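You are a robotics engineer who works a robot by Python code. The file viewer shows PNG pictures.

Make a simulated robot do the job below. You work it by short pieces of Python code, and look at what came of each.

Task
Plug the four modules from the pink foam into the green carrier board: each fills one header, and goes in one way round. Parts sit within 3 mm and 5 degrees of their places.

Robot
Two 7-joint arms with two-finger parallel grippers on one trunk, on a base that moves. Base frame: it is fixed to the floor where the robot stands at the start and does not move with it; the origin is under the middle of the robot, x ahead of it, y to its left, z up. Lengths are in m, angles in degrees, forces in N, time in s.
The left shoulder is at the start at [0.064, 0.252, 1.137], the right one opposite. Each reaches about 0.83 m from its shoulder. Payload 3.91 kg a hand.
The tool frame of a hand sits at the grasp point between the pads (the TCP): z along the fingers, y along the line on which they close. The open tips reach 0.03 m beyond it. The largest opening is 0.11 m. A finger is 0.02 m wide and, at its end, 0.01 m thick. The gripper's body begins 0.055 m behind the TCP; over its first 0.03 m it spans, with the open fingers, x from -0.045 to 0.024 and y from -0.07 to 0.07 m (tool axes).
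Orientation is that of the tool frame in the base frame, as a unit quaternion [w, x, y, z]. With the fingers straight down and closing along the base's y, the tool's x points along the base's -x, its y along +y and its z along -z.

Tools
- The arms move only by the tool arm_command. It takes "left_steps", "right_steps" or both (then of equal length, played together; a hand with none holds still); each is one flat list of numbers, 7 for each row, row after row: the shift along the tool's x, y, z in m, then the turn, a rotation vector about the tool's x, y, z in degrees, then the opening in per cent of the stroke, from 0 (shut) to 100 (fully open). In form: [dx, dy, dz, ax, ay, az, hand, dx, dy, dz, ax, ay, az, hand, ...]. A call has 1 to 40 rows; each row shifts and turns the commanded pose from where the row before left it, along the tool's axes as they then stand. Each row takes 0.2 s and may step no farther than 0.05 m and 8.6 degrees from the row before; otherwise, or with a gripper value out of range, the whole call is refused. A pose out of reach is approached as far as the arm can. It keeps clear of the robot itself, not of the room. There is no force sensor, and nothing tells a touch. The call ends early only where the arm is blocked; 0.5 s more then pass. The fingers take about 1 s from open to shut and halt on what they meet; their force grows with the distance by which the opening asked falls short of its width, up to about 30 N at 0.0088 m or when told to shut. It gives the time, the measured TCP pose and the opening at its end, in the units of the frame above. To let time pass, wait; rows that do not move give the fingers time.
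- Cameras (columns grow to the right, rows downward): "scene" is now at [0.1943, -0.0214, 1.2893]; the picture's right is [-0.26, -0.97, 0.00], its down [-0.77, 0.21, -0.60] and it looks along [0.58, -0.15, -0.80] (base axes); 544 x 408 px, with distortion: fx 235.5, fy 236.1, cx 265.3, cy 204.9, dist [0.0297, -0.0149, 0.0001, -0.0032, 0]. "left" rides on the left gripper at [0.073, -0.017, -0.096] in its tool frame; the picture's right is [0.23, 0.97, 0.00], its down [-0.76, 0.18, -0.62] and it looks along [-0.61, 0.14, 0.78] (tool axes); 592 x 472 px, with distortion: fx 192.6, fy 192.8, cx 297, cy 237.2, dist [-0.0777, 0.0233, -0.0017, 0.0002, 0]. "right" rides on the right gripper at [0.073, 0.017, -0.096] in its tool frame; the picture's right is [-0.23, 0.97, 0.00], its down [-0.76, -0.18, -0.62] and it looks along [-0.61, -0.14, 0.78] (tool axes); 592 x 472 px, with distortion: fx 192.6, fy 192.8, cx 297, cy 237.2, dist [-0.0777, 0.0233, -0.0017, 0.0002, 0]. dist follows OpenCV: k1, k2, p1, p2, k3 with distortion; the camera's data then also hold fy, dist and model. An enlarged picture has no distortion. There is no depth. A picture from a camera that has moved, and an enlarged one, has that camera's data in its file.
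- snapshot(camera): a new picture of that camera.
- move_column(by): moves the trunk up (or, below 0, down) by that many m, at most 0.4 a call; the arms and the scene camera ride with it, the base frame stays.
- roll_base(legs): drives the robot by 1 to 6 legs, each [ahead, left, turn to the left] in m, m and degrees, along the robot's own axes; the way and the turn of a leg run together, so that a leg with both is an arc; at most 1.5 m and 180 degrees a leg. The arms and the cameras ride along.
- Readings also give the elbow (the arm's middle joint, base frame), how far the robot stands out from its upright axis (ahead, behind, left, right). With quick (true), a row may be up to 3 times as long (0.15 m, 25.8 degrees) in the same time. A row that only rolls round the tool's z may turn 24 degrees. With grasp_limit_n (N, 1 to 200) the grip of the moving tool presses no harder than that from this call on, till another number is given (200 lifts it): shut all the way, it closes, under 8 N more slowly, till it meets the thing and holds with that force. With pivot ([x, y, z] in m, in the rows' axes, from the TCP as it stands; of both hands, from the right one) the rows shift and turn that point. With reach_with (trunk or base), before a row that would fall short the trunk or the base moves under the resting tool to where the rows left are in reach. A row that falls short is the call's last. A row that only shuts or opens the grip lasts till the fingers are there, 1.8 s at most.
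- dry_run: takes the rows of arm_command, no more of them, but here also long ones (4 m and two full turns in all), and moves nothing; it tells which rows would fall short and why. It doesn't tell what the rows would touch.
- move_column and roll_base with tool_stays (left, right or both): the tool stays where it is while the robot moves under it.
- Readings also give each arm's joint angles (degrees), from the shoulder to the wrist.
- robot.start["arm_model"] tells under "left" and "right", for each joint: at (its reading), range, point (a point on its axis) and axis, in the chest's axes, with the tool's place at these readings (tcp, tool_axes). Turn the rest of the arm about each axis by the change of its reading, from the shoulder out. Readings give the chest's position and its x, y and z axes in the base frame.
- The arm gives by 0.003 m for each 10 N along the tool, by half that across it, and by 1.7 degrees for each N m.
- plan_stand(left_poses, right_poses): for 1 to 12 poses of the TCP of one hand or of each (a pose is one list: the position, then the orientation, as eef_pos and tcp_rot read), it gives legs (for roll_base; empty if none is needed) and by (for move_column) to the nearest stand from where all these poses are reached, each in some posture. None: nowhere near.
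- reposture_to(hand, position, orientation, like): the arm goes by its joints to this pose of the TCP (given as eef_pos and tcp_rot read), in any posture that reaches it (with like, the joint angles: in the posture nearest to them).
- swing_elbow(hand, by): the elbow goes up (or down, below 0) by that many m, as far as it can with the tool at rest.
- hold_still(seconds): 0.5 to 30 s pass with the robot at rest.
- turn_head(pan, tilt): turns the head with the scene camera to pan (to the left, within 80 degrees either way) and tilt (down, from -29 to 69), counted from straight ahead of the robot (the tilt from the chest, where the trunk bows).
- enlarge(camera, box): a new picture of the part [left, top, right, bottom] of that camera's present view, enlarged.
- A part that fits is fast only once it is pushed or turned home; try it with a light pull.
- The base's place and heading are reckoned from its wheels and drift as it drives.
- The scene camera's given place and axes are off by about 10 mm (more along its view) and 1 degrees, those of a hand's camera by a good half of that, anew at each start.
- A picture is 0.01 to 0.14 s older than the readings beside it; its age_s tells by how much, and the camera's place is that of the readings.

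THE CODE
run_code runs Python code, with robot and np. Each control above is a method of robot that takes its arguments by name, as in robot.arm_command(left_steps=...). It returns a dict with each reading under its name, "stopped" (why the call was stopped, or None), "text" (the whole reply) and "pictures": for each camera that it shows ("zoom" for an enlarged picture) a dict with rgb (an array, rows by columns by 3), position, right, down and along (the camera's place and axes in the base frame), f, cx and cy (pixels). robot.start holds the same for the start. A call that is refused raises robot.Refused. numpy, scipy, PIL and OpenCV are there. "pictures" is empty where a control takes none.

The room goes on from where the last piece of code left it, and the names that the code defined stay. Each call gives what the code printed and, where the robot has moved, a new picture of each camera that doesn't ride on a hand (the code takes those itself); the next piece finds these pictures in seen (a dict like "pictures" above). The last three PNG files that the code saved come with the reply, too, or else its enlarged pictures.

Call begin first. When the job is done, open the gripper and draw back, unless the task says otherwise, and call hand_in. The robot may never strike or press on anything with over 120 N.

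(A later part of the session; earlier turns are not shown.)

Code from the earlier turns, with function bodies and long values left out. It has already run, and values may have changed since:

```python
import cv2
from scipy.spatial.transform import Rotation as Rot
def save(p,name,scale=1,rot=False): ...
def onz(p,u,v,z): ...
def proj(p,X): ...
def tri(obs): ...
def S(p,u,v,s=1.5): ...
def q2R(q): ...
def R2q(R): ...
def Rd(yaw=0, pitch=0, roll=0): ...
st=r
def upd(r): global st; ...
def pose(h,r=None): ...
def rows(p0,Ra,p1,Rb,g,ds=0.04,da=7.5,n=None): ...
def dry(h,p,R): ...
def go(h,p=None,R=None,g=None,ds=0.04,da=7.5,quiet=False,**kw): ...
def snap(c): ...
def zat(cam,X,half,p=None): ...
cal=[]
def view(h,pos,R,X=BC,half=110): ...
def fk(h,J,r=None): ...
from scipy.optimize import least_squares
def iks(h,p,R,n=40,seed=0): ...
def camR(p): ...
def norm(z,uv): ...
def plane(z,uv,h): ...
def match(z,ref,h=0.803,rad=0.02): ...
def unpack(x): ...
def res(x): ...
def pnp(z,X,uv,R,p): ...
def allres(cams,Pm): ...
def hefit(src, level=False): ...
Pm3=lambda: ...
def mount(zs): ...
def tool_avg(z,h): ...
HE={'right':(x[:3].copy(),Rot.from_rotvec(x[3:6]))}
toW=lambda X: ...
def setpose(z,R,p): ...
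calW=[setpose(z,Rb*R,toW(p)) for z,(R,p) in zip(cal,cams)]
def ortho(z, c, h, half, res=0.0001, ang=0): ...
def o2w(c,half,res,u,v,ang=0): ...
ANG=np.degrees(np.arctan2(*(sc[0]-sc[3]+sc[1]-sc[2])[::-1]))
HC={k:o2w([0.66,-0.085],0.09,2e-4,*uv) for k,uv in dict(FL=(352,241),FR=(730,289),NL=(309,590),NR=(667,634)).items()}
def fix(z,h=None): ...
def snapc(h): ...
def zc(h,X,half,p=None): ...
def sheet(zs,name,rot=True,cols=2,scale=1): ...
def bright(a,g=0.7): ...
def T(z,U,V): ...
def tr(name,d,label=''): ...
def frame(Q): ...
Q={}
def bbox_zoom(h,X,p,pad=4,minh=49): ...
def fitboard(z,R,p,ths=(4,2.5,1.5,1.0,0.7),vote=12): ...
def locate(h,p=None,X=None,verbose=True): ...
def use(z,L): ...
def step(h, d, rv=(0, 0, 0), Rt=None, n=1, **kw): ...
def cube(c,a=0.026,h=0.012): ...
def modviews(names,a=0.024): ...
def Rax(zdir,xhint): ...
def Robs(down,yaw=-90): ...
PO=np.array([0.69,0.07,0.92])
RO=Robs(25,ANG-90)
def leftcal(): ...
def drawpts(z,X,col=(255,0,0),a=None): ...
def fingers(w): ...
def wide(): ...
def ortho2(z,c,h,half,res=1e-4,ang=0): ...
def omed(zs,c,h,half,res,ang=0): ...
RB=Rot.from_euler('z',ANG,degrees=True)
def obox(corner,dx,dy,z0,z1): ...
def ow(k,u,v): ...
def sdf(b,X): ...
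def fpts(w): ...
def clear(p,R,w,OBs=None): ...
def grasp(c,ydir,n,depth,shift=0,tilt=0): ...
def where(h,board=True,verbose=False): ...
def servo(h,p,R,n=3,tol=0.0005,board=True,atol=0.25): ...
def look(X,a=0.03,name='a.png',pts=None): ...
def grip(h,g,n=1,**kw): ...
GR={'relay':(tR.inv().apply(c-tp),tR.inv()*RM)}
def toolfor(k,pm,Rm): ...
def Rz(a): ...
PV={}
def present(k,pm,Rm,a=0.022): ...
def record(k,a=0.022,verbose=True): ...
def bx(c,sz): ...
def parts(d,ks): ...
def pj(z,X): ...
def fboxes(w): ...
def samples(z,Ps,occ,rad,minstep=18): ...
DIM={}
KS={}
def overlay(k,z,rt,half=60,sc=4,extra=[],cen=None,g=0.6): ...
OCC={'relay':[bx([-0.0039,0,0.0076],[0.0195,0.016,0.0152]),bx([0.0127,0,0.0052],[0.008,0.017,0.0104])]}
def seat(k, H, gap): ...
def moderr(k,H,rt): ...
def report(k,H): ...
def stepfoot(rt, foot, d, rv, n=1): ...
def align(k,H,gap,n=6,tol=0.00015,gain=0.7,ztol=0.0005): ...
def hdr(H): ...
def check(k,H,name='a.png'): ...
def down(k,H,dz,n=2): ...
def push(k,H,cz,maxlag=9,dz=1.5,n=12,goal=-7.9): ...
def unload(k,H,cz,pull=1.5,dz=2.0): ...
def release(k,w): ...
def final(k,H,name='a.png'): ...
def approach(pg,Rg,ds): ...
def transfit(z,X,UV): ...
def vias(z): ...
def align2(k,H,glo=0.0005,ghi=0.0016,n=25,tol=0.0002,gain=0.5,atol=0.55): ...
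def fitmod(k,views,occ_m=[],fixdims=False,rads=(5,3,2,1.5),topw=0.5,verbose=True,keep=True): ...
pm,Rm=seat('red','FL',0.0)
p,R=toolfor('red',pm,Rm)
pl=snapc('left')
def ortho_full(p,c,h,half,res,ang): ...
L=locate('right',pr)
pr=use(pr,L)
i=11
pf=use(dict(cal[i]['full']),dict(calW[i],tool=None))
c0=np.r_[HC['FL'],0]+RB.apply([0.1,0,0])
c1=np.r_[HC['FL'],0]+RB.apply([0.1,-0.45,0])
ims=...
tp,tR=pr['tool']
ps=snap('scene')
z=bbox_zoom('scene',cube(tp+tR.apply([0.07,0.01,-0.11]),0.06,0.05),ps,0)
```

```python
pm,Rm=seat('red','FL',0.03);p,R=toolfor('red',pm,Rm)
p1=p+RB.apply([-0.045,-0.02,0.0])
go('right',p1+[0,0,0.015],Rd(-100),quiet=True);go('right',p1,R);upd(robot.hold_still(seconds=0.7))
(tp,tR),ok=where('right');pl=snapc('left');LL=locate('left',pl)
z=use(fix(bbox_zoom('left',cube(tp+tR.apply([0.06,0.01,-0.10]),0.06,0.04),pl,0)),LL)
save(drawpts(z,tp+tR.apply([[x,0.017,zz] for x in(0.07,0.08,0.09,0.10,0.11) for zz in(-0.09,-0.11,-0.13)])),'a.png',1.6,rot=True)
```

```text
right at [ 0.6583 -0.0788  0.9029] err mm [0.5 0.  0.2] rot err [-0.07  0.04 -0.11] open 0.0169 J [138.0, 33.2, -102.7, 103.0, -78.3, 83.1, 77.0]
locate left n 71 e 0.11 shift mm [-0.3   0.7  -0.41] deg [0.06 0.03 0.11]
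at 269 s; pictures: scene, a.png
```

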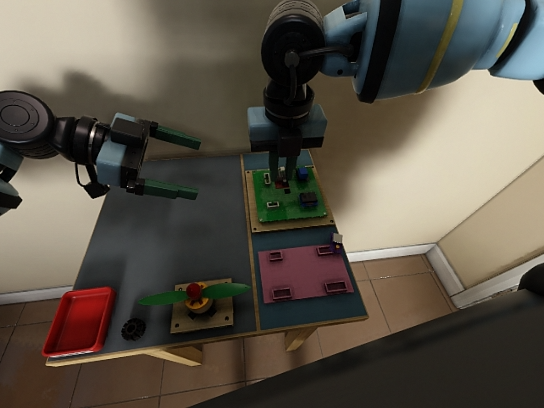

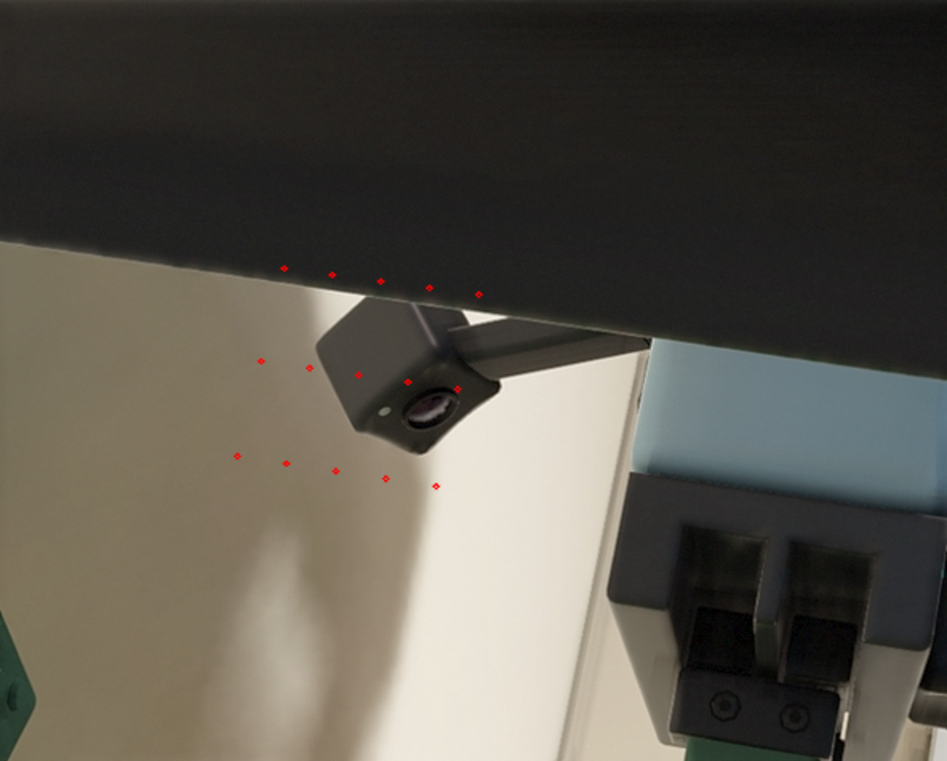

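```python
go('right',p,R,ds=0.015)
align('red','FL',0.012,n=1)
align('red','FL',0.003,n=1)
z=check('red','FL')
```

```text
right at [ 0.7057 -0.0654  0.9029] err mm [0.4 0.5 0.2] rot err [-0.06  0.15 -0.11] open 0.0169 J [136.0, 27.4, -101.9, 90.3, -78.0, 84.4, 70.3]
  True foot (board axes) mm [ 0.33  0.33 29.87] rot [ 0.    0.08 -0.13] open 0.0169
  True foot (board axes) mm [ 0.11  0.41 11.78] rot [ 0.04 -0.04 -0.07] open 0.0169
  True foot (board axes) mm [ 0.11  0.41 11.78] rot [ 0.05 -0.03 -0.07] open 0.0169
  True foot (board axes) mm [1.16 0.14 3.34] rot [ 0.02 -0.03 -0.1 ] open 0.0169
located (True, True)
at 272 s; pictures: scene, a.png
```

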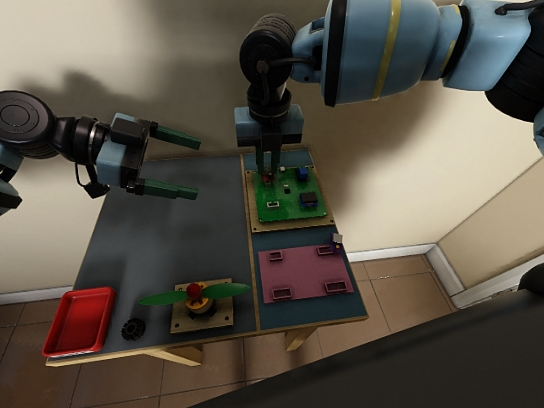

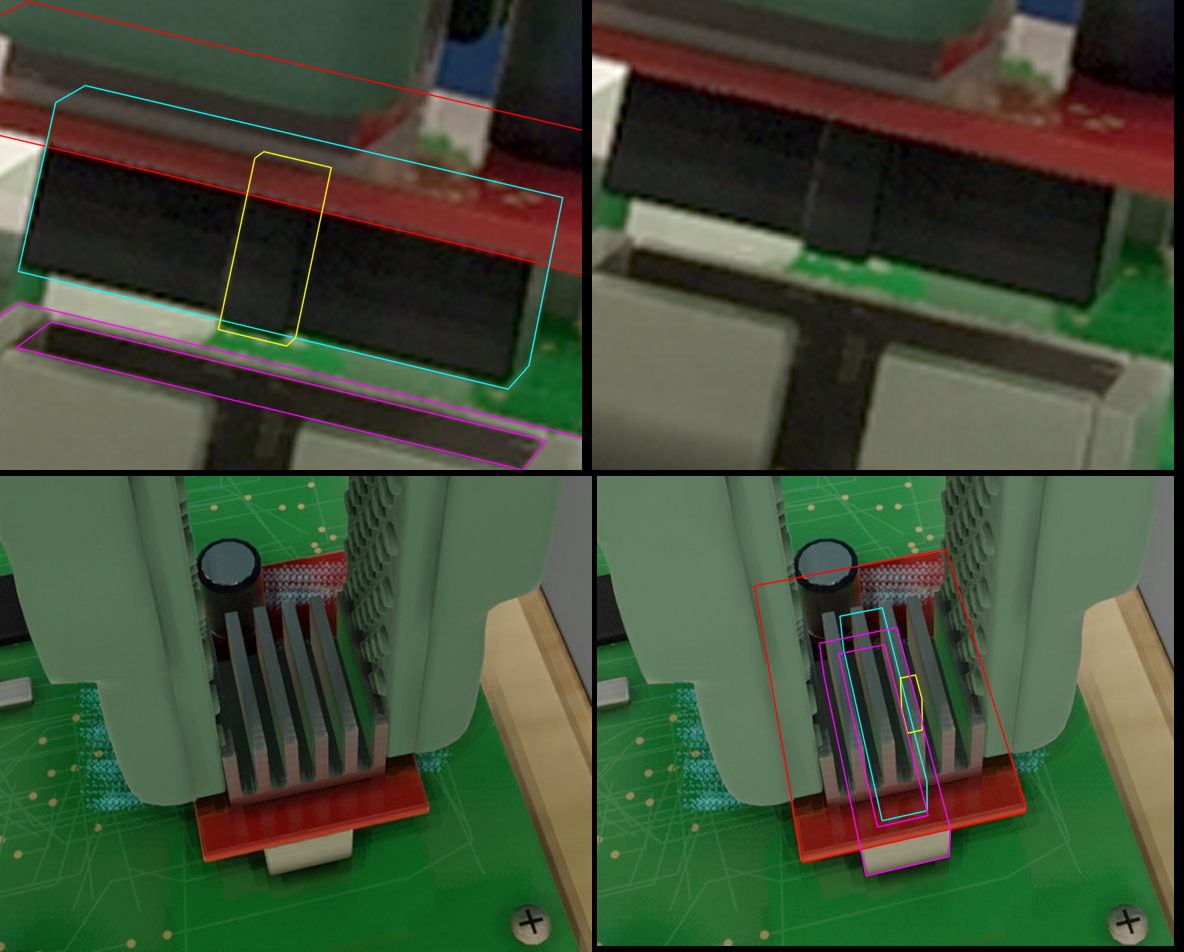

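```python
g=align2('red','FL',gain=0.45);print(g)
if g:
    step('right',[0,0,-(g+2.5)/1000],n=2);cz=-2.5;report('red','FL')
    z=check('red','FL')
```

```text
True foot (board axes) mm [1.15 0.14 3.34] rot [ 0.02 -0.03 -0.1 ] open 0.0169
  True foot (board axes) mm [0.03 0.38 2.3 ] rot [ 0.   -0.03 -0.06] open 0.0169
  True foot (board axes) mm [-0.59  0.37  2.11] rot [ 0.02 -0.05 -0.09] open 0.0169
  True foot (board axes) mm [-0.5   0.25  1.09] rot [ 0.02 -0.01 -0.1 ] open 0.0169
  True foot (board axes) mm [-0.48  0.29  1.  ] rot [ 0.02 -0.02 -0.09] open 0.0169
  True foot (board axes) mm [-0.51  0.33  1.02] rot [ 0.02 -0.02 -0.09] open 0.0169
  True foot (board axes) mm [-0.49  0.34  1.06] rot [ 0.02 -0.02 -0.09] open 0.0169
  True foot (board axes) mm [0.72 0.14 1.1 ] rot [ 0.03 -0.04 -0.12] open 0.0169
  True foot (board axes) mm [0.59 0.21 1.03] rot [ 0.03 -0.03 -0.11] open 0.0169
  True foot (board axes) mm [0.49 0.25 0.98] rot [ 0.02 -0.03 -0.09] open 0.0169
  True foot (board axes) mm [ 0.27 -0.65  0.88] rot [ 0.01 -0.03 -0.07] open 0.0169
  True foot (board axes) mm [ 0.32 -0.69  0.93] rot [ 0.01 -0.04 -0.08] open 0.0169
  True foot (board axes) mm [ 0.38 -0.74  0.98] rot [ 0.01 -0.04 -0.09] open 0.0169
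  True foot (board axes) mm [-0.49  0.25  0.89] rot [ 0.01 -0.02 -0.09] open 0.0169
  True foot (board axes) mm [-0.5   0.38  0.97] rot [ 0.02 -0.03 -0.08] open 0.0169
  True foot (board axes) mm [ 0.51 -0.85  1.02] rot [ 0.04 -0.04 -0.11] open 0.0169
  True foot (board axes) mm [-0.71 -0.48  0.78] rot [ 0.01 -0.03 -0.05] open 0.0169
  True foot (board axes) mm [0.61 0.27 0.92] rot [ 0.03 -0.03 -0.13] open 0.0169
  True foot (board axes) mm [-0.61  0.64  1.81] rot [ 0.03 -0.04 -0.06] open 0.0169
  True foot (board axes) mm [-0.75 -0.47  0.85] rot [ 0.02 -0.03 -0.08] open 0.0169
  True foot (board axes) mm [-0.74 -0.45  0.8 ] rot [ 0.02 -0.04 -0.09] open 0.0169
  True foot (board axes) mm [0.19 0.17 0.68] rot [ 0.01  0.   -0.09] open 0.0169
0.6816656423207501
  True foot (board axes) mm [ 0.15 -0.07 -1.05] rot [ 0.03 -0.07 -0.1 ] open 0.0169
located (True, True)
at 281 s; pictures: scene, a.png
```

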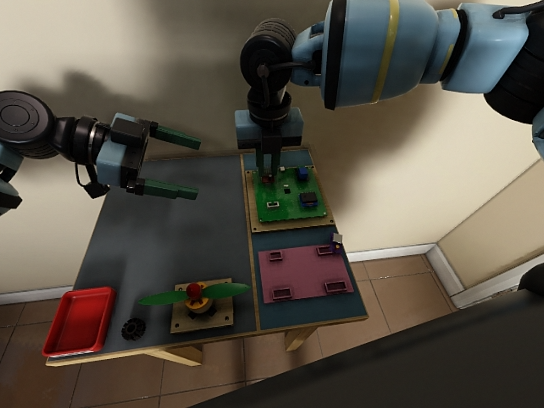

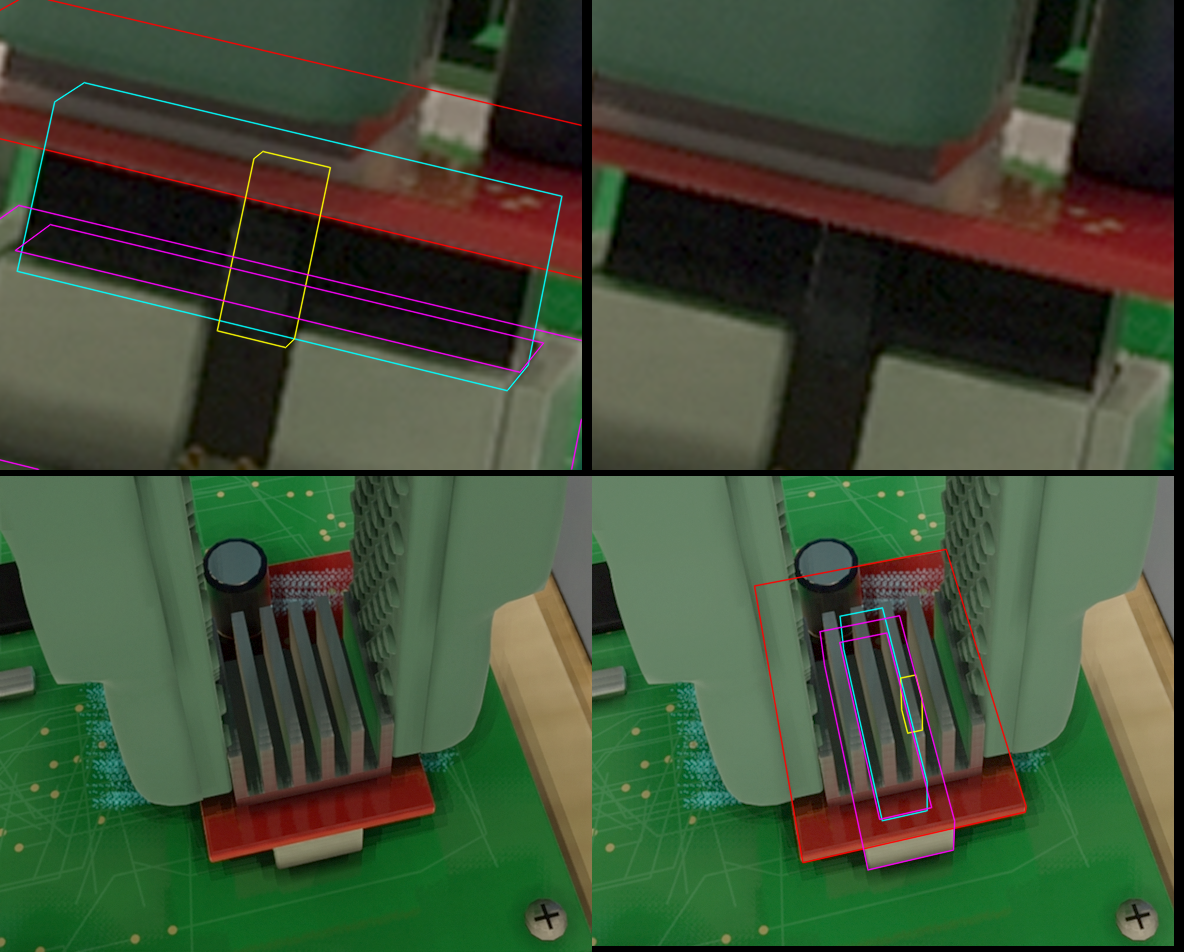

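```python
cz=push('red','FL',cz,maxlag=11,goal=-7.3,n=14)
z=check('red','FL')
```

```text
True foot (board axes) mm [ 0.16 -0.08 -1.49] rot [ 0.05 -0.07 -0.09] open 0.0169
   cmd -4.0 lag 2.51
  True foot (board axes) mm [ 0.21 -0.08 -2.21] rot [ 0.06 -0.11 -0.1 ] open 0.0169
   cmd -5.5 lag 3.29
  True foot (board axes) mm [ 0.24 -0.07 -2.26] rot [ 0.06 -0.12 -0.1 ] open 0.0169
   cmd -7.0 lag 4.74
  True foot (board axes) mm [ 0.26 -0.09 -3.23] rot [ 0.06 -0.11 -0.1 ] open 0.0169
   cmd -8.5 lag 5.27
  True foot (board axes) mm [ 0.34 -0.06 -3.75] rot [ 0.09 -0.16 -0.11] open 0.0169
   cmd -10.0 lag 6.25
  True foot (board axes) mm [ 0.36 -0.07 -4.28] rot [ 0.09 -0.17 -0.11] open 0.0169
   cmd -11.5 lag 7.22
  True foot (board axes) mm [ 0.38 -0.05 -7.54] rot [ 0.1  -0.11 -0.11] open 0.0169
   cmd -13.0 lag 5.46
located (True, True)
at 285 s; pictures: scene, a.png
```

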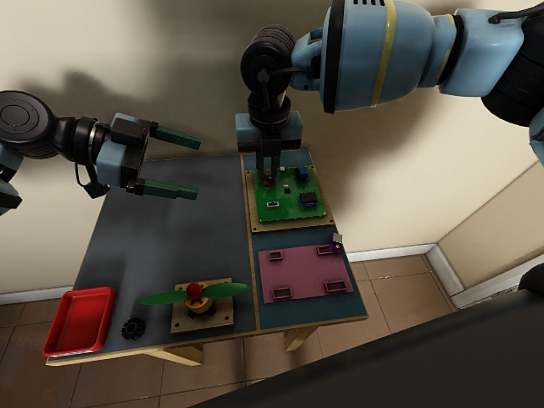

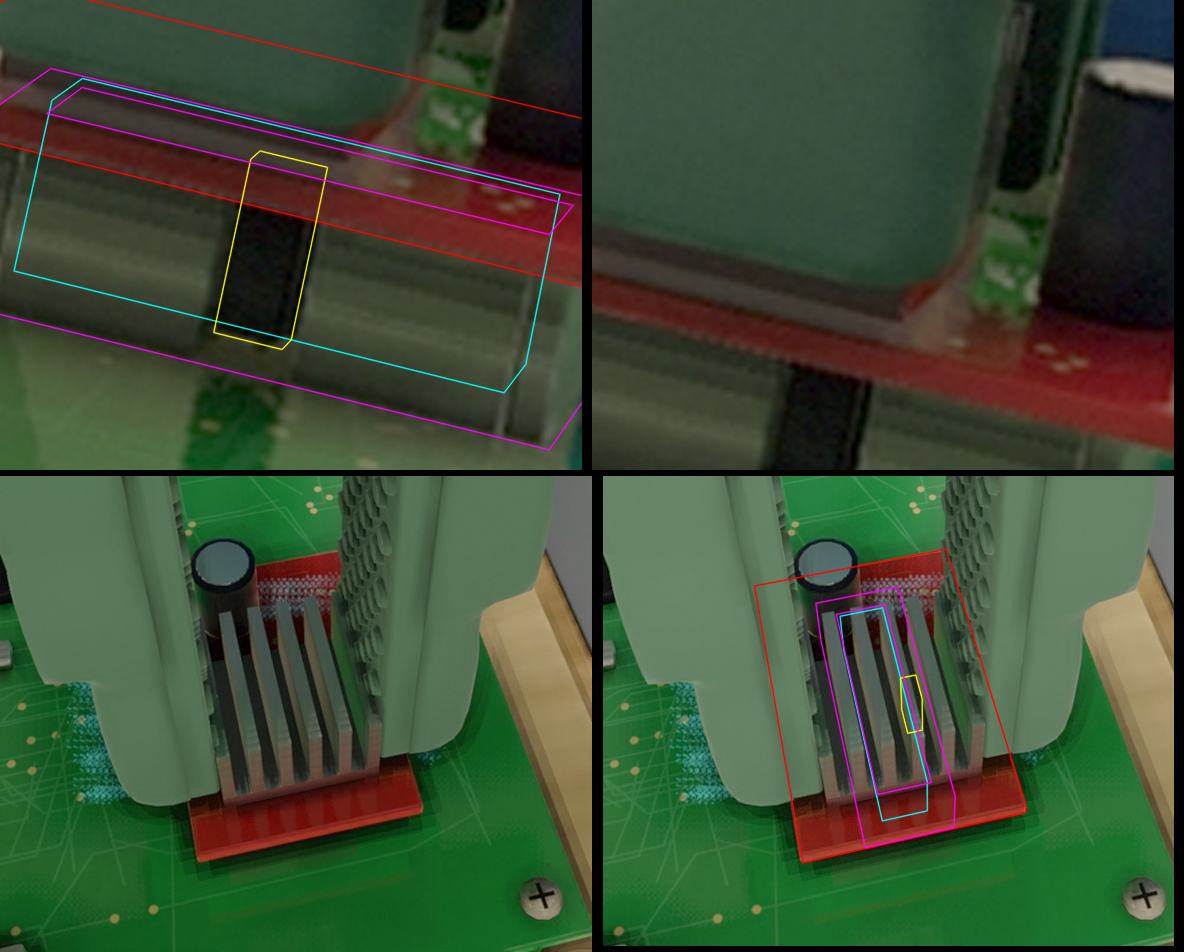

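```python
cz=push('red','FL',cz,maxlag=9,goal=-8.5,n=3)
cz=unload('red','FL',cz,pull=2.0)
rt,e,rv,foot,ok=report('red','FL')
if e[2]<-0.0073:
    release('red',27)
    step('right',RB.apply([-0.03,0,0]),n=2)
    final('red','FL')
```

```text
True foot (board axes) mm [ 0.4  -0.06 -7.92] rot [ 0.1  -0.12 -0.11] open 0.0169
   cmd -14.5 lag 6.58
  True foot (board axes) mm [ 0.4  -0.06 -7.98] rot [ 0.09 -0.09 -0.12] open 0.0169
   cmd -16.0 lag 8.02
  True foot (board axes) mm [ 0.41 -0.05 -8.01] rot [ 0.11 -0.1  -0.14] open 0.0169
   cmd -17.5 lag 9.49
  True foot (board axes) mm [ 0.41 -0.05 -8.01] rot [ 0.11 -0.1  -0.14] open 0.0169
  True foot (board axes) mm [ 0.41 -0.05 -8.03] rot [ 0.08 -0.05 -0.14] open 0.0169
   cmd -15.5 [0.2131, 0.0603, 1.0663]
  True foot (board axes) mm [ 0.41 -0.06 -8.03] rot [ 0.01 -0.03 -0.14] open 0.0169
   cmd -13.5 [0.2134, 0.0604, 1.0663]
  True foot (board axes) mm [ 0.41 -0.07 -8.03] rot [ 0.02 -0.02 -0.13] open 0.0169
   cmd -11.5 [0.2133, 0.0603, 1.0679]
  True foot (board axes) mm [ 0.39 -0.07 -8.06] rot [ 0.02  0.   -0.13] open 0.0169
   cmd -9.5 [0.2136, 0.0602, 1.0679]
  True foot (board axes) mm [ 0.38 -0.08 -8.01] rot [-0.02  0.03 -0.11] open 0.0169
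   cmd -7.5 [0.213, 0.0596, 1.0668]
  True foot (board axes) mm [ 0.39 -0.08 -7.98] rot [-0.01  0.03 -0.09] open 0.0169
   cmd -6.01 [0.2131, 0.0596, 1.0668]
  True foot (board axes) mm [ 0.39 -0.08 -7.98] rot [-0.01  0.03 -0.09] open 0.0169
opening 0.03 None
locate right n 109 e 0.045 shift mm [-0.31  0.08 -0.26] deg [ 0.05 -0.11 -0.02]
locate left n 71 e 0.089 shift mm [-0.1   0.75 -0.2 ] deg [-0.03 -0.06  0.06]
at 294 s; pictures: scene, a.png
```

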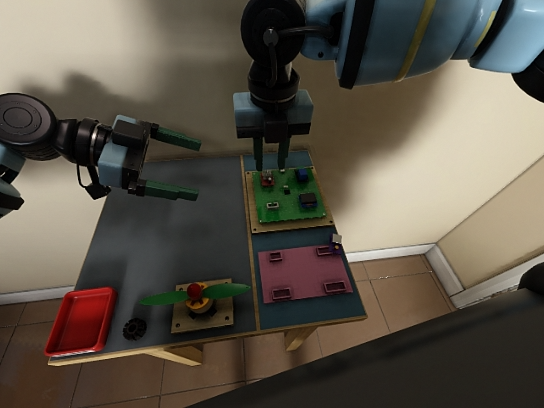

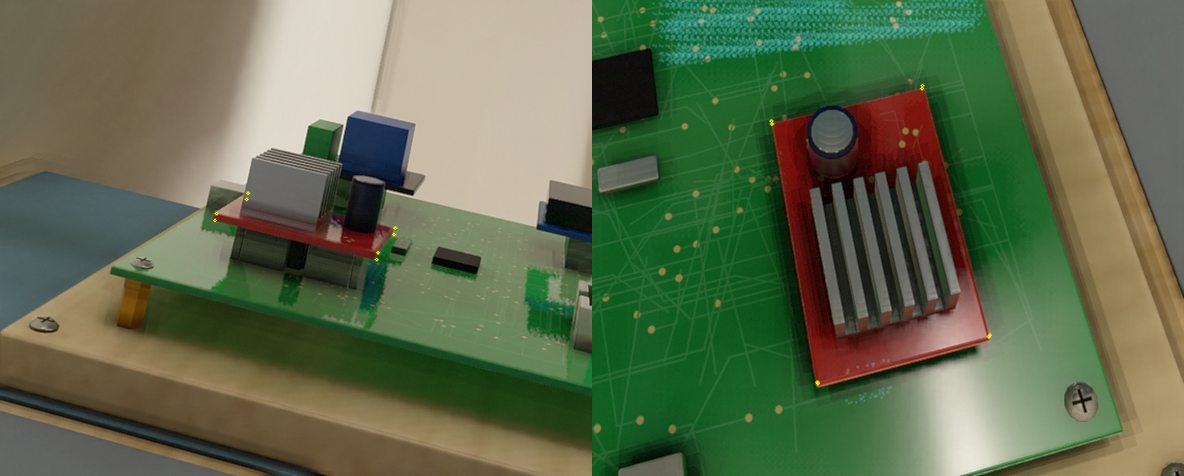

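```python
c,a,b,n=frame(Q['purple']);ct,at,bt,nt=frame(Q['purpletop'])
nn=(2*n+nt);nn/=np.linalg.norm(nn);a-=nn*(a@nn);a/=np.linalg.norm(a);bb=np.cross(nn,a);RM=Rot.from_matrix(np.stack([a,bb,nn],1))
print((RM.inv().apply(np.array(Q['purpletop'])-c)*1000).round(1))
pg,Rg=grasp(c+nn*0.002+a*0.004,bb,nn,0);zg=Rg.as_matrix()[:,2];print(Rg.as_matrix().round(2),clear(pg,Rg,0.027))
go('right',[0.60,-0.12,0.93],Rd(-100),g=25)
print(dry('right',pg-zg*0.05,Rg));go('right',pg-zg*0.05,Rg)
approach(pg,Rg,[0.025])
upd(robot.hold_still(seconds=1))
z1,z2=look(c,a=0.024);L=locate('right');LL=locate('left');z1=use(z1,L);z2=use(z2,LL)
sheet([drawpts(z,np.array(Q['purple']+Q['purpletop'])) for z in(z1,z2)],'a.png',scale=1.5)
```

```text
c [ 0.5286 -0.1473  0.8124] a [ 34.5 -19.7  -0.9] 39.8 b [-10.8 -19.2  -2.2] 22.1 n [-0.03  -0.099  0.995] tilt 6.0 yaw a -29.7 yaw b -119.3
 c [ 0.5336 -0.1508  0.8193] a [15.3 -9.2 -1. ] 17.9 b [ -7.7 -14.   -2. ] 16.1 n [-0.014 -0.132  0.991] tilt 7.6 yaw a -31.1 yaw b -118.7
[[-3.4  8.7  7.6]
 [14.8  7.8  6.9]
 [14.8 -7.9  7. ]
 [-2.8 -7.8  7. ]]
[[-0.87  0.49  0.03]
 [ 0.49  0.86  0.11]
 [ 0.03  0.11 -0.99]] {'pk2': 5.1}
right at [ 0.6009 -0.1196  0.9295] err mm [ 0.9  0.4 -0.5] rot err [0.57 0.03 0.18] open 0.0279 J [136.1, 44.5, -94.3, 117.6, -79.0, 89.7, -7.7]
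every row is in reach
right at [ 0.5292 -0.1563  0.8943] err mm [-0.8  2.   0.5] rot err [-0.45 -0.12 -0.09] open 0.0279 J [134.6, 60.2, -94.8, 136.1, -82.4, 83.4, -74.9]
0.025 True [-0.69  0.82 -0.37] [0.03 0.03 0.14]
locate right n 122 e 0.043 shift mm [-0.64 -0.8  -0.15] deg [-0.04  0.08 -0.02]
locate left n 84 e 0.101 shift mm [-0.03  0.59 -0.21] deg [-0.04 -0.01  0.03]
at 302 s; pictures: scene, a.png
```

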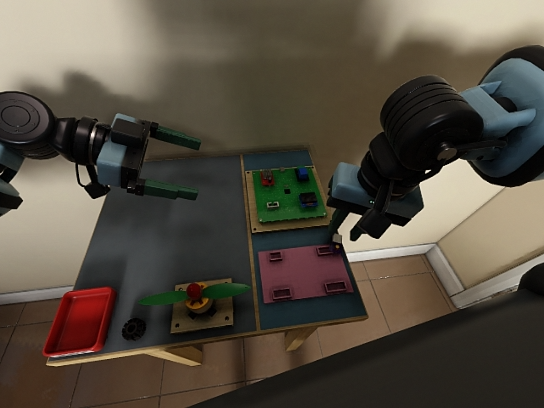

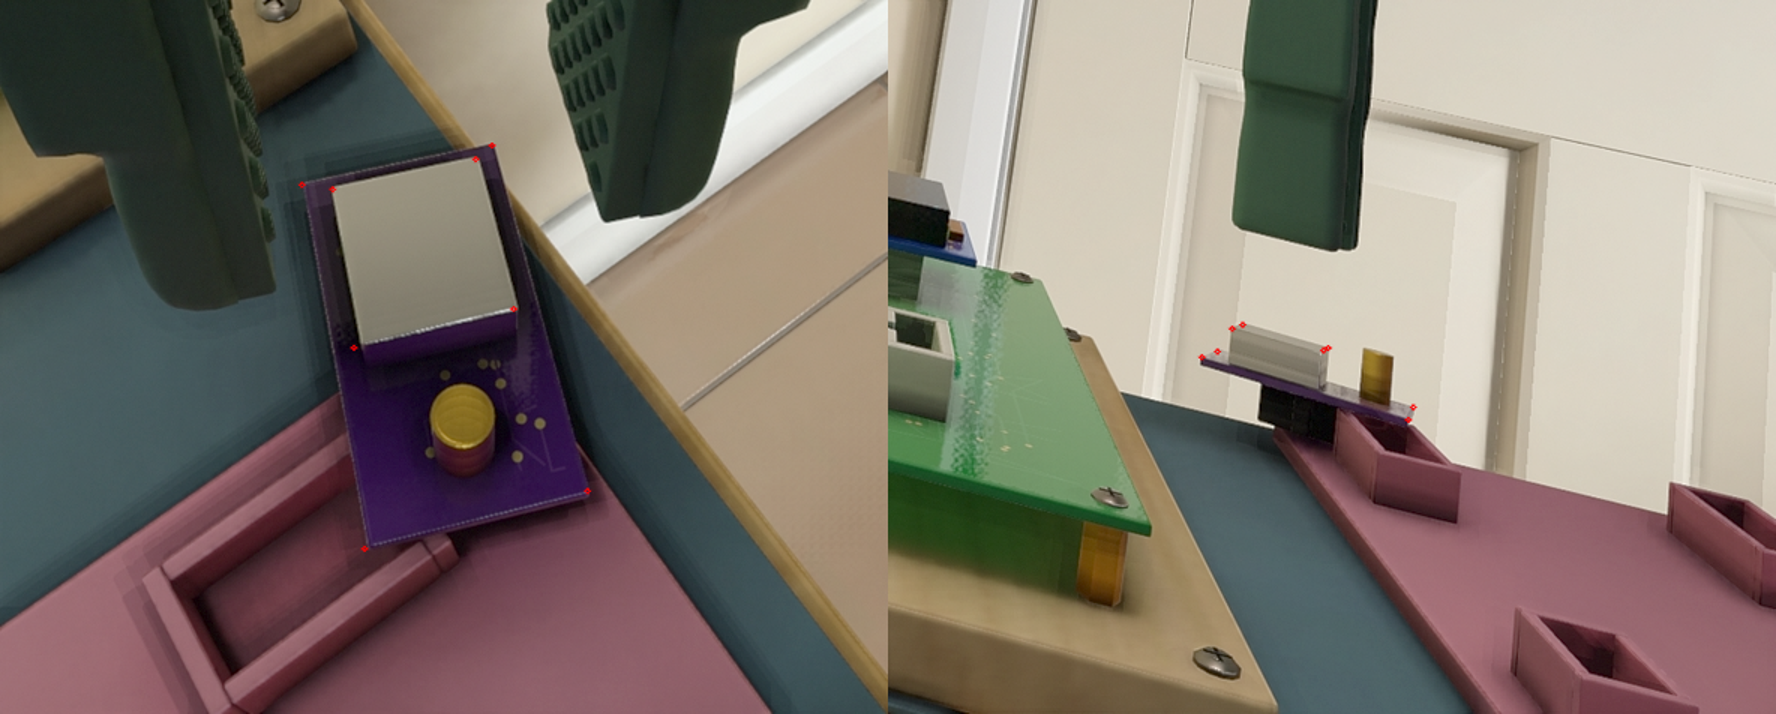

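```python
pg=pg-bb*0.0003
approach(pg,Rg,[0.008,0.001])
upd(robot.hold_still(seconds=1))
for i in range(5):
    (tp,tR),ok=where('right');d=tR.inv().apply(pg-tp);print(ok,(d*1000).round(2))
    if abs(d[1])<0.0005 and abs(d[2])<0.0006: break
    step('right',(pg-tp)*0.55,(0,0,0),tR);upd(robot.hold_still(seconds=0.5))
z1,z2=look(c,a=0.024);L=locate('right');LL=locate('left');z1=use(z1,L);z2=use(z2,LL)
sheet([drawpts(z,np.array(Q['purple']+Q['purpletop'])) for z in(z1,z2)],'a.png',scale=1.5)
```

```text
0.008 True [0.61 0.15 0.89] [-0.   -0.05  0.16]
0.001 True [-0.46 -0.11  0.47] [ 0.01 -0.    0.15]
True [ 0.17 -0.36  0.57]
locate right n 78 e 0.061 shift mm [-0.2  -0.43 -0.26] deg [ 0.01  0.09 -0.03]
locate left n 91 e 0.112 shift mm [-0.04  0.8  -0.2 ] deg [-0.03 -0.06  0.05]
at 305 s; pictures: scene, a.png
```

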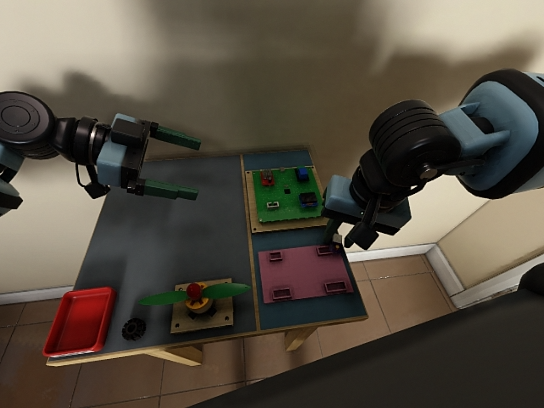

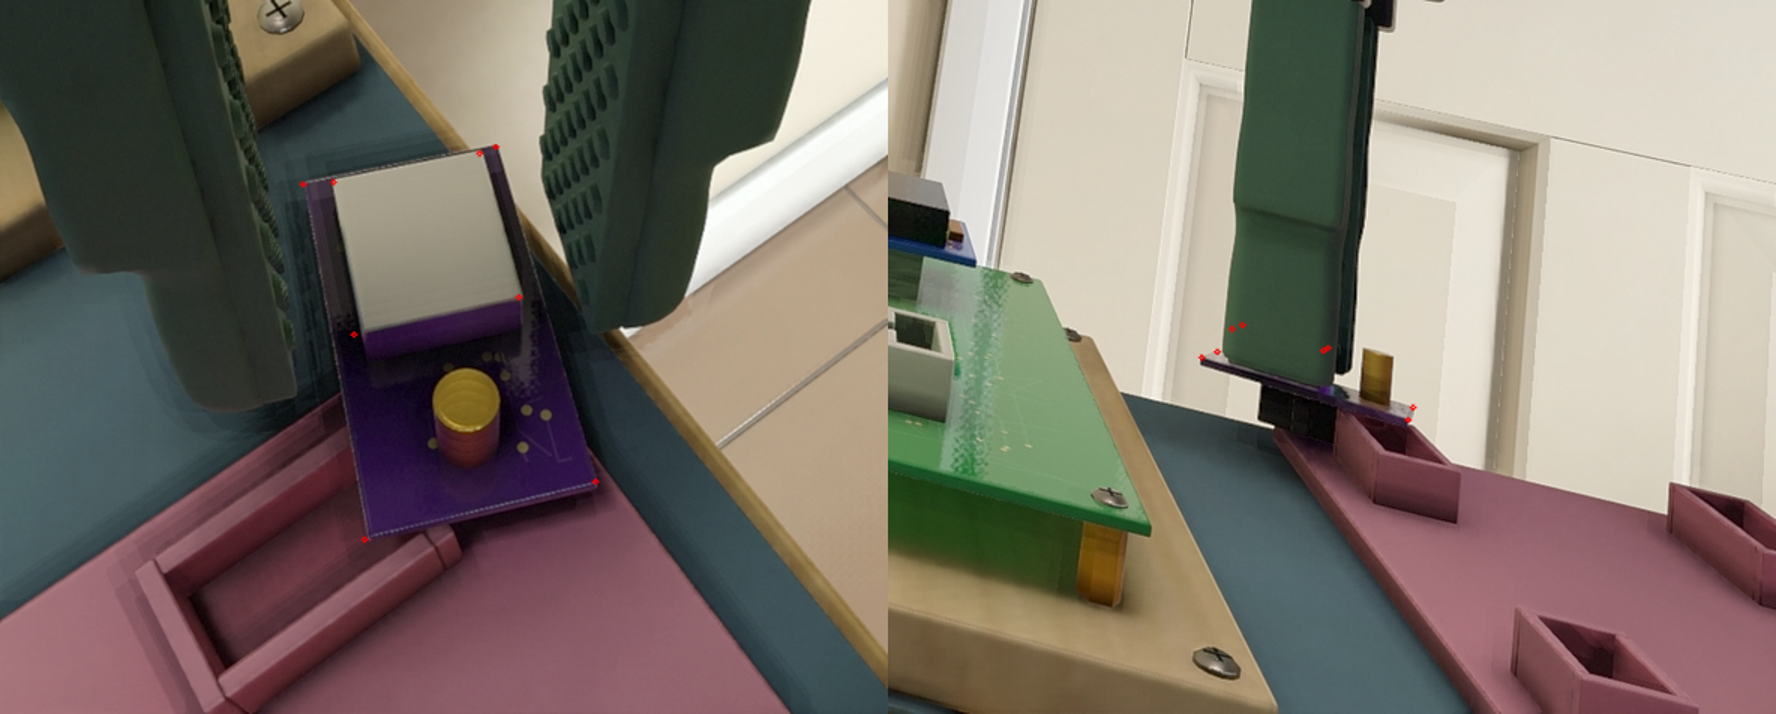

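```python
grip('right',18);grip('right',12);grip('right',0)
z1,z2=look(c,a=0.024)
(tp,tR),ok=where('right');t_=tR.inv().apply(c-tp);t_[1]=0;GR['purple']=(t_,tR.inv()*RM);print(t_)
if 0.0135<st['right_opening']<0.017:
    step('right',tR.apply([0,0,-0.02]),n=5);step('right',[0.0,0.03,0.06],n=4);print(st['right_opening'])
    for yaw in (0,-90,-135,-180):
        present('purple',[0.655,-0.075,0.892],Rz(ANG+yaw))
    print(st['right_joint angles'],st['right_opening'])
    sheet([bright(z,0.6) for z in PV['purple']],'b.png')
```

```text
opening 0.0199 None
opening 0.0157 None
opening 0.0151 None
[0.00433202 0.         0.03240672]
0.0151
locate right n 104 e 0.042 shift mm [0.42 0.24 0.4 ] deg [-0.   -0.02  0.01]
locate left n 64 e 0.089 shift mm [-0.15  0.67 -0.24] deg [-0.03 -0.06  0.06]
locate right n 88 e 0.041 shift mm [-1.14 -0.    0.26] deg [-0.01 -0.05 -0.  ]
locate left n 60 e 0.091 shift mm [-0.11  0.73 -0.23] deg [-0.03 -0.04  0.06]
locate right n 104 e 0.044 shift mm [-0.11 -0.17  1.41] deg [-0.05 -0.04  0.01]
locate left n 58 e 0.102 shift mm [-1.12  0.95 -0.62] deg [-0.   -0.05  0.07]
locate right n 119 e 0.053 shift mm [-0.14  0.25 -0.08] deg [ 0.02 -0.03 -0.01]
locate left n 58 e 0.09 shift mm [-0.56  1.38 -0.59] deg [-0.01 -0.05  0.04]
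[141.4, 32.9, -102.3, 104.2, -75.7, 84.8, 77.7] 0.0151
at 321 s; pictures: scene, a.png, b.png
```

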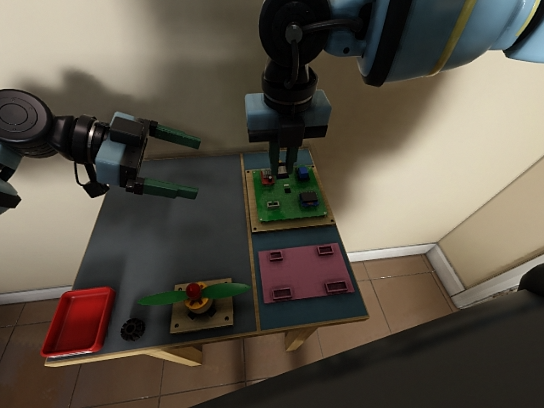

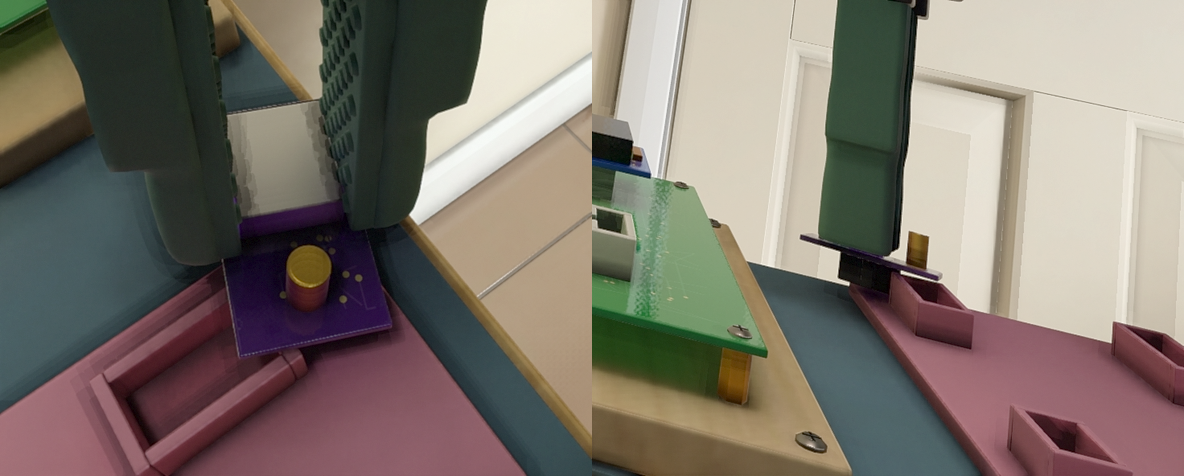

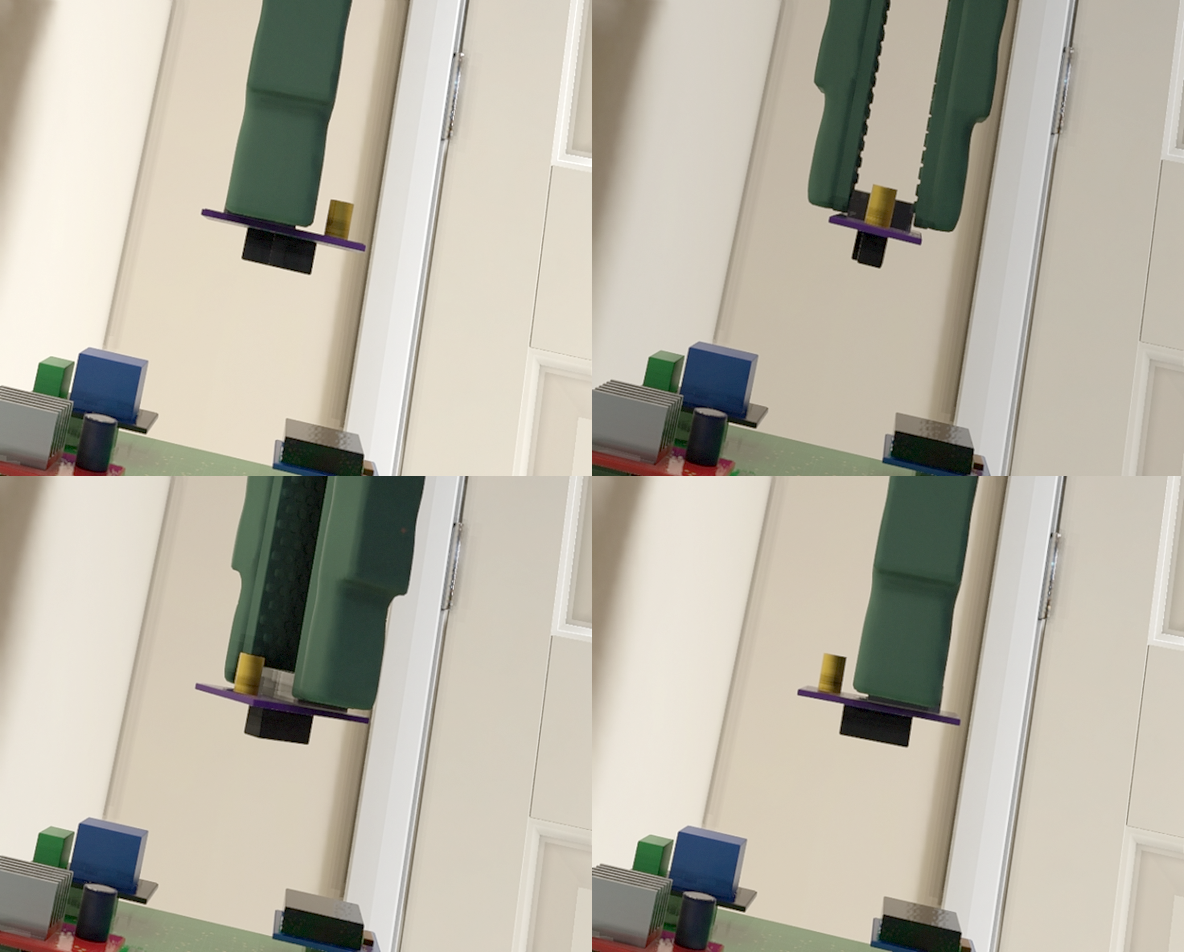

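```python
DIM['purple']=np.array([40,22,1.45,17.3,5.65,8.02,0,0,3.5,2.0])/1000;KS['purple']=1
OCC['purple']=[bx([0.006,0,0.0035],[0.019,0.017,0.0075]),bx([-0.0125,0,0.0045],[0.007,0.008,0.010])]
fitmod('purple',PV['purple'],OCC['purple'],fixdims=True,rads=(5,4,3,2),topw=0)
fitmod('purple',PV['purple'],OCC['purple'],fixdims=True,rads=(2.5,2,1.5))
fitmod('purple',PV['purple'],OCC['purple'],rads=(2,1.5),keep=False)
print(GR['purple'][0]*1000,GR['purple'][1].as_matrix().round(3))
sheet([overlay('purple',z,z['rt'],45,5) for z in PV['purple']],'a.png');z=PV['purple'][1];save(overlay('purple',z['top'],z['rt'],200,1.8),'b.png',rot=True)
```

```text
shift mm [0.3  0.43 0.37] deg [ 2.79 -1.12 -0.13] dims [40.   22.    1.45 17.3   5.65  8.02  0.    0.    3.5   2.  ] res [(130, 0.26), (99, 0.25), (171, 0.28), (161, 0.45)]
shift mm [-0.05 -0.02  0.  ] deg [ 0.09 -0.08  0.13] dims [40.   22.    1.45 17.3   5.65  8.02  0.    0.    3.5   2.  ] res [(137, 0.35), (99, 0.24), (167, 0.27), (161, 0.36), (278, 0.2), (249, 0.09), (256, 0.15), (278, 0.08)]
shift mm [0.04 0.01 0.01] deg [-0.1   0.08 -0.04] dims [40.11 21.9   1.45 17.37  5.56  8.04  0.01  0.02  3.5   1.98] res [(135, 0.19), (98, 0.24), (168, 0.25), (160, 0.52), (277, 0.21), (277, 0.1), (261, 0.1), (277, 0.08)]
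[ 4.08431489  0.40851436 32.03844499] [[-1.     0.003  0.02 ]
 [ 0.002  0.999 -0.05 ]
 [-0.02  -0.05  -0.999]]
at 321 s; pictures: a.png, b.png
```

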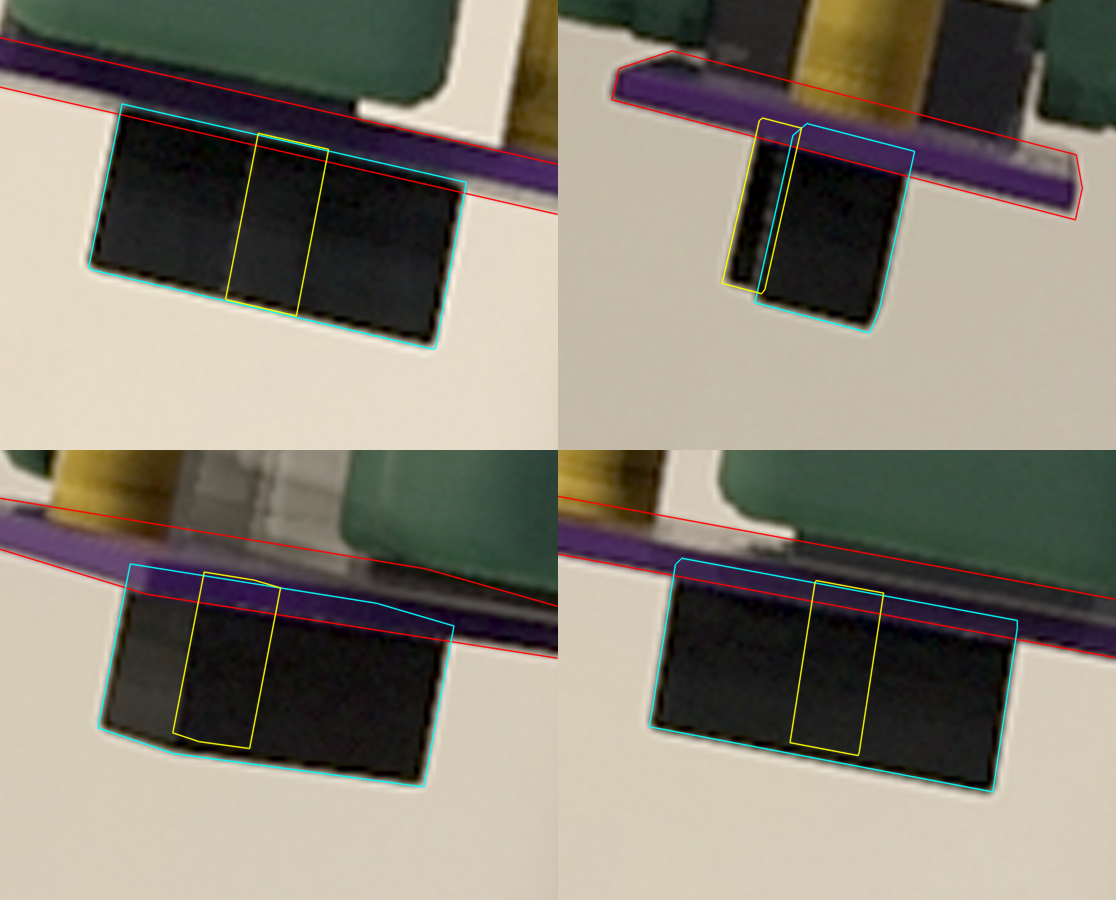

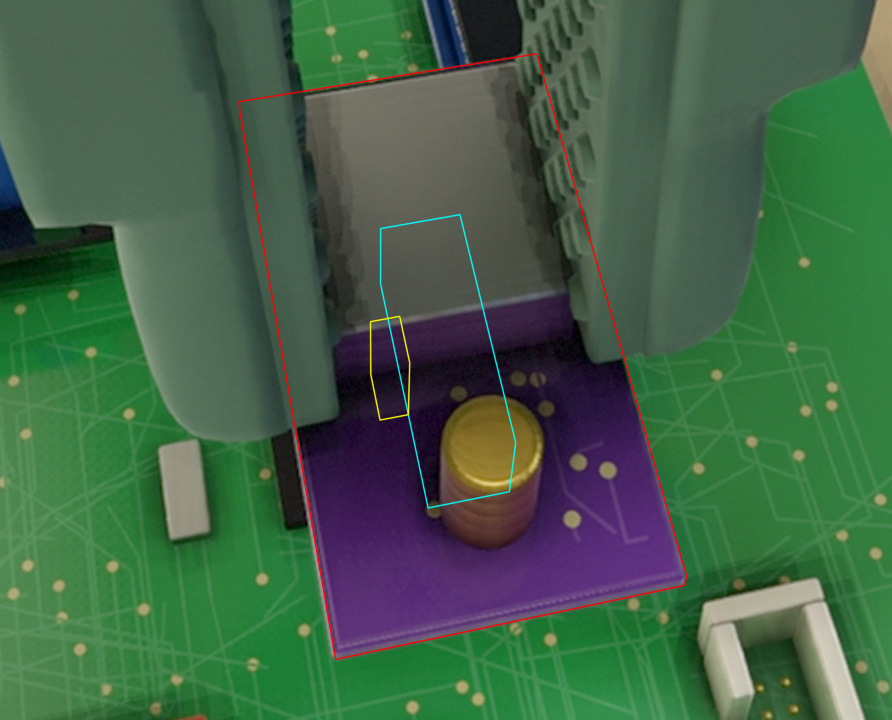

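```python
go('left',PO+[0.0,0.04,0.0],RO)
pm,Rm=seat('purple','NL',0.035);p,R=toolfor('purple',pm,Rm)
print(dry('right',p,R));go('right',p,R)
align('purple','NL',0.012,n=1)
align('purple','NL',0.0035,n=1)
z=check('purple','NL')
```

```text
left at [0.6898 0.1101 0.919 ] err mm [-0.2  0.1 -1. ] rot err [-0.09  0.16  0.09] open 0.1099 J [100.8, 37.9, -68.2, 91.6, 127.0, -58.4, -61.9]
every row is in reach
right at [ 0.6327 -0.063   0.9055] err mm [ 0.4 -1.2 -0.2] rot err [ 0.15 -0.11 -0.05] open 0.0151 J [133.1, 33.4, -96.8, 106.6, -78.8, 85.8, -9.1]
  True foot (board axes) mm [-0.26 -0.59 33.82] rot [ 0.16 -0.09 -0.06] open 0.0151
  True foot (board axes) mm [-0.32  0.39 11.01] rot [-0.34  0.06 -0.17] open 0.0151
  True foot (board axes) mm [-0.32  0.38 11.  ] rot [-0.34  0.05 -0.17] open 0.0151
  True foot (board axes) mm [-0.04 -0.73  4.37] rot [ 0.13 -0.01  0.35] open 0.0151
located (True, True)
at 326 s; pictures: scene, a.png
```

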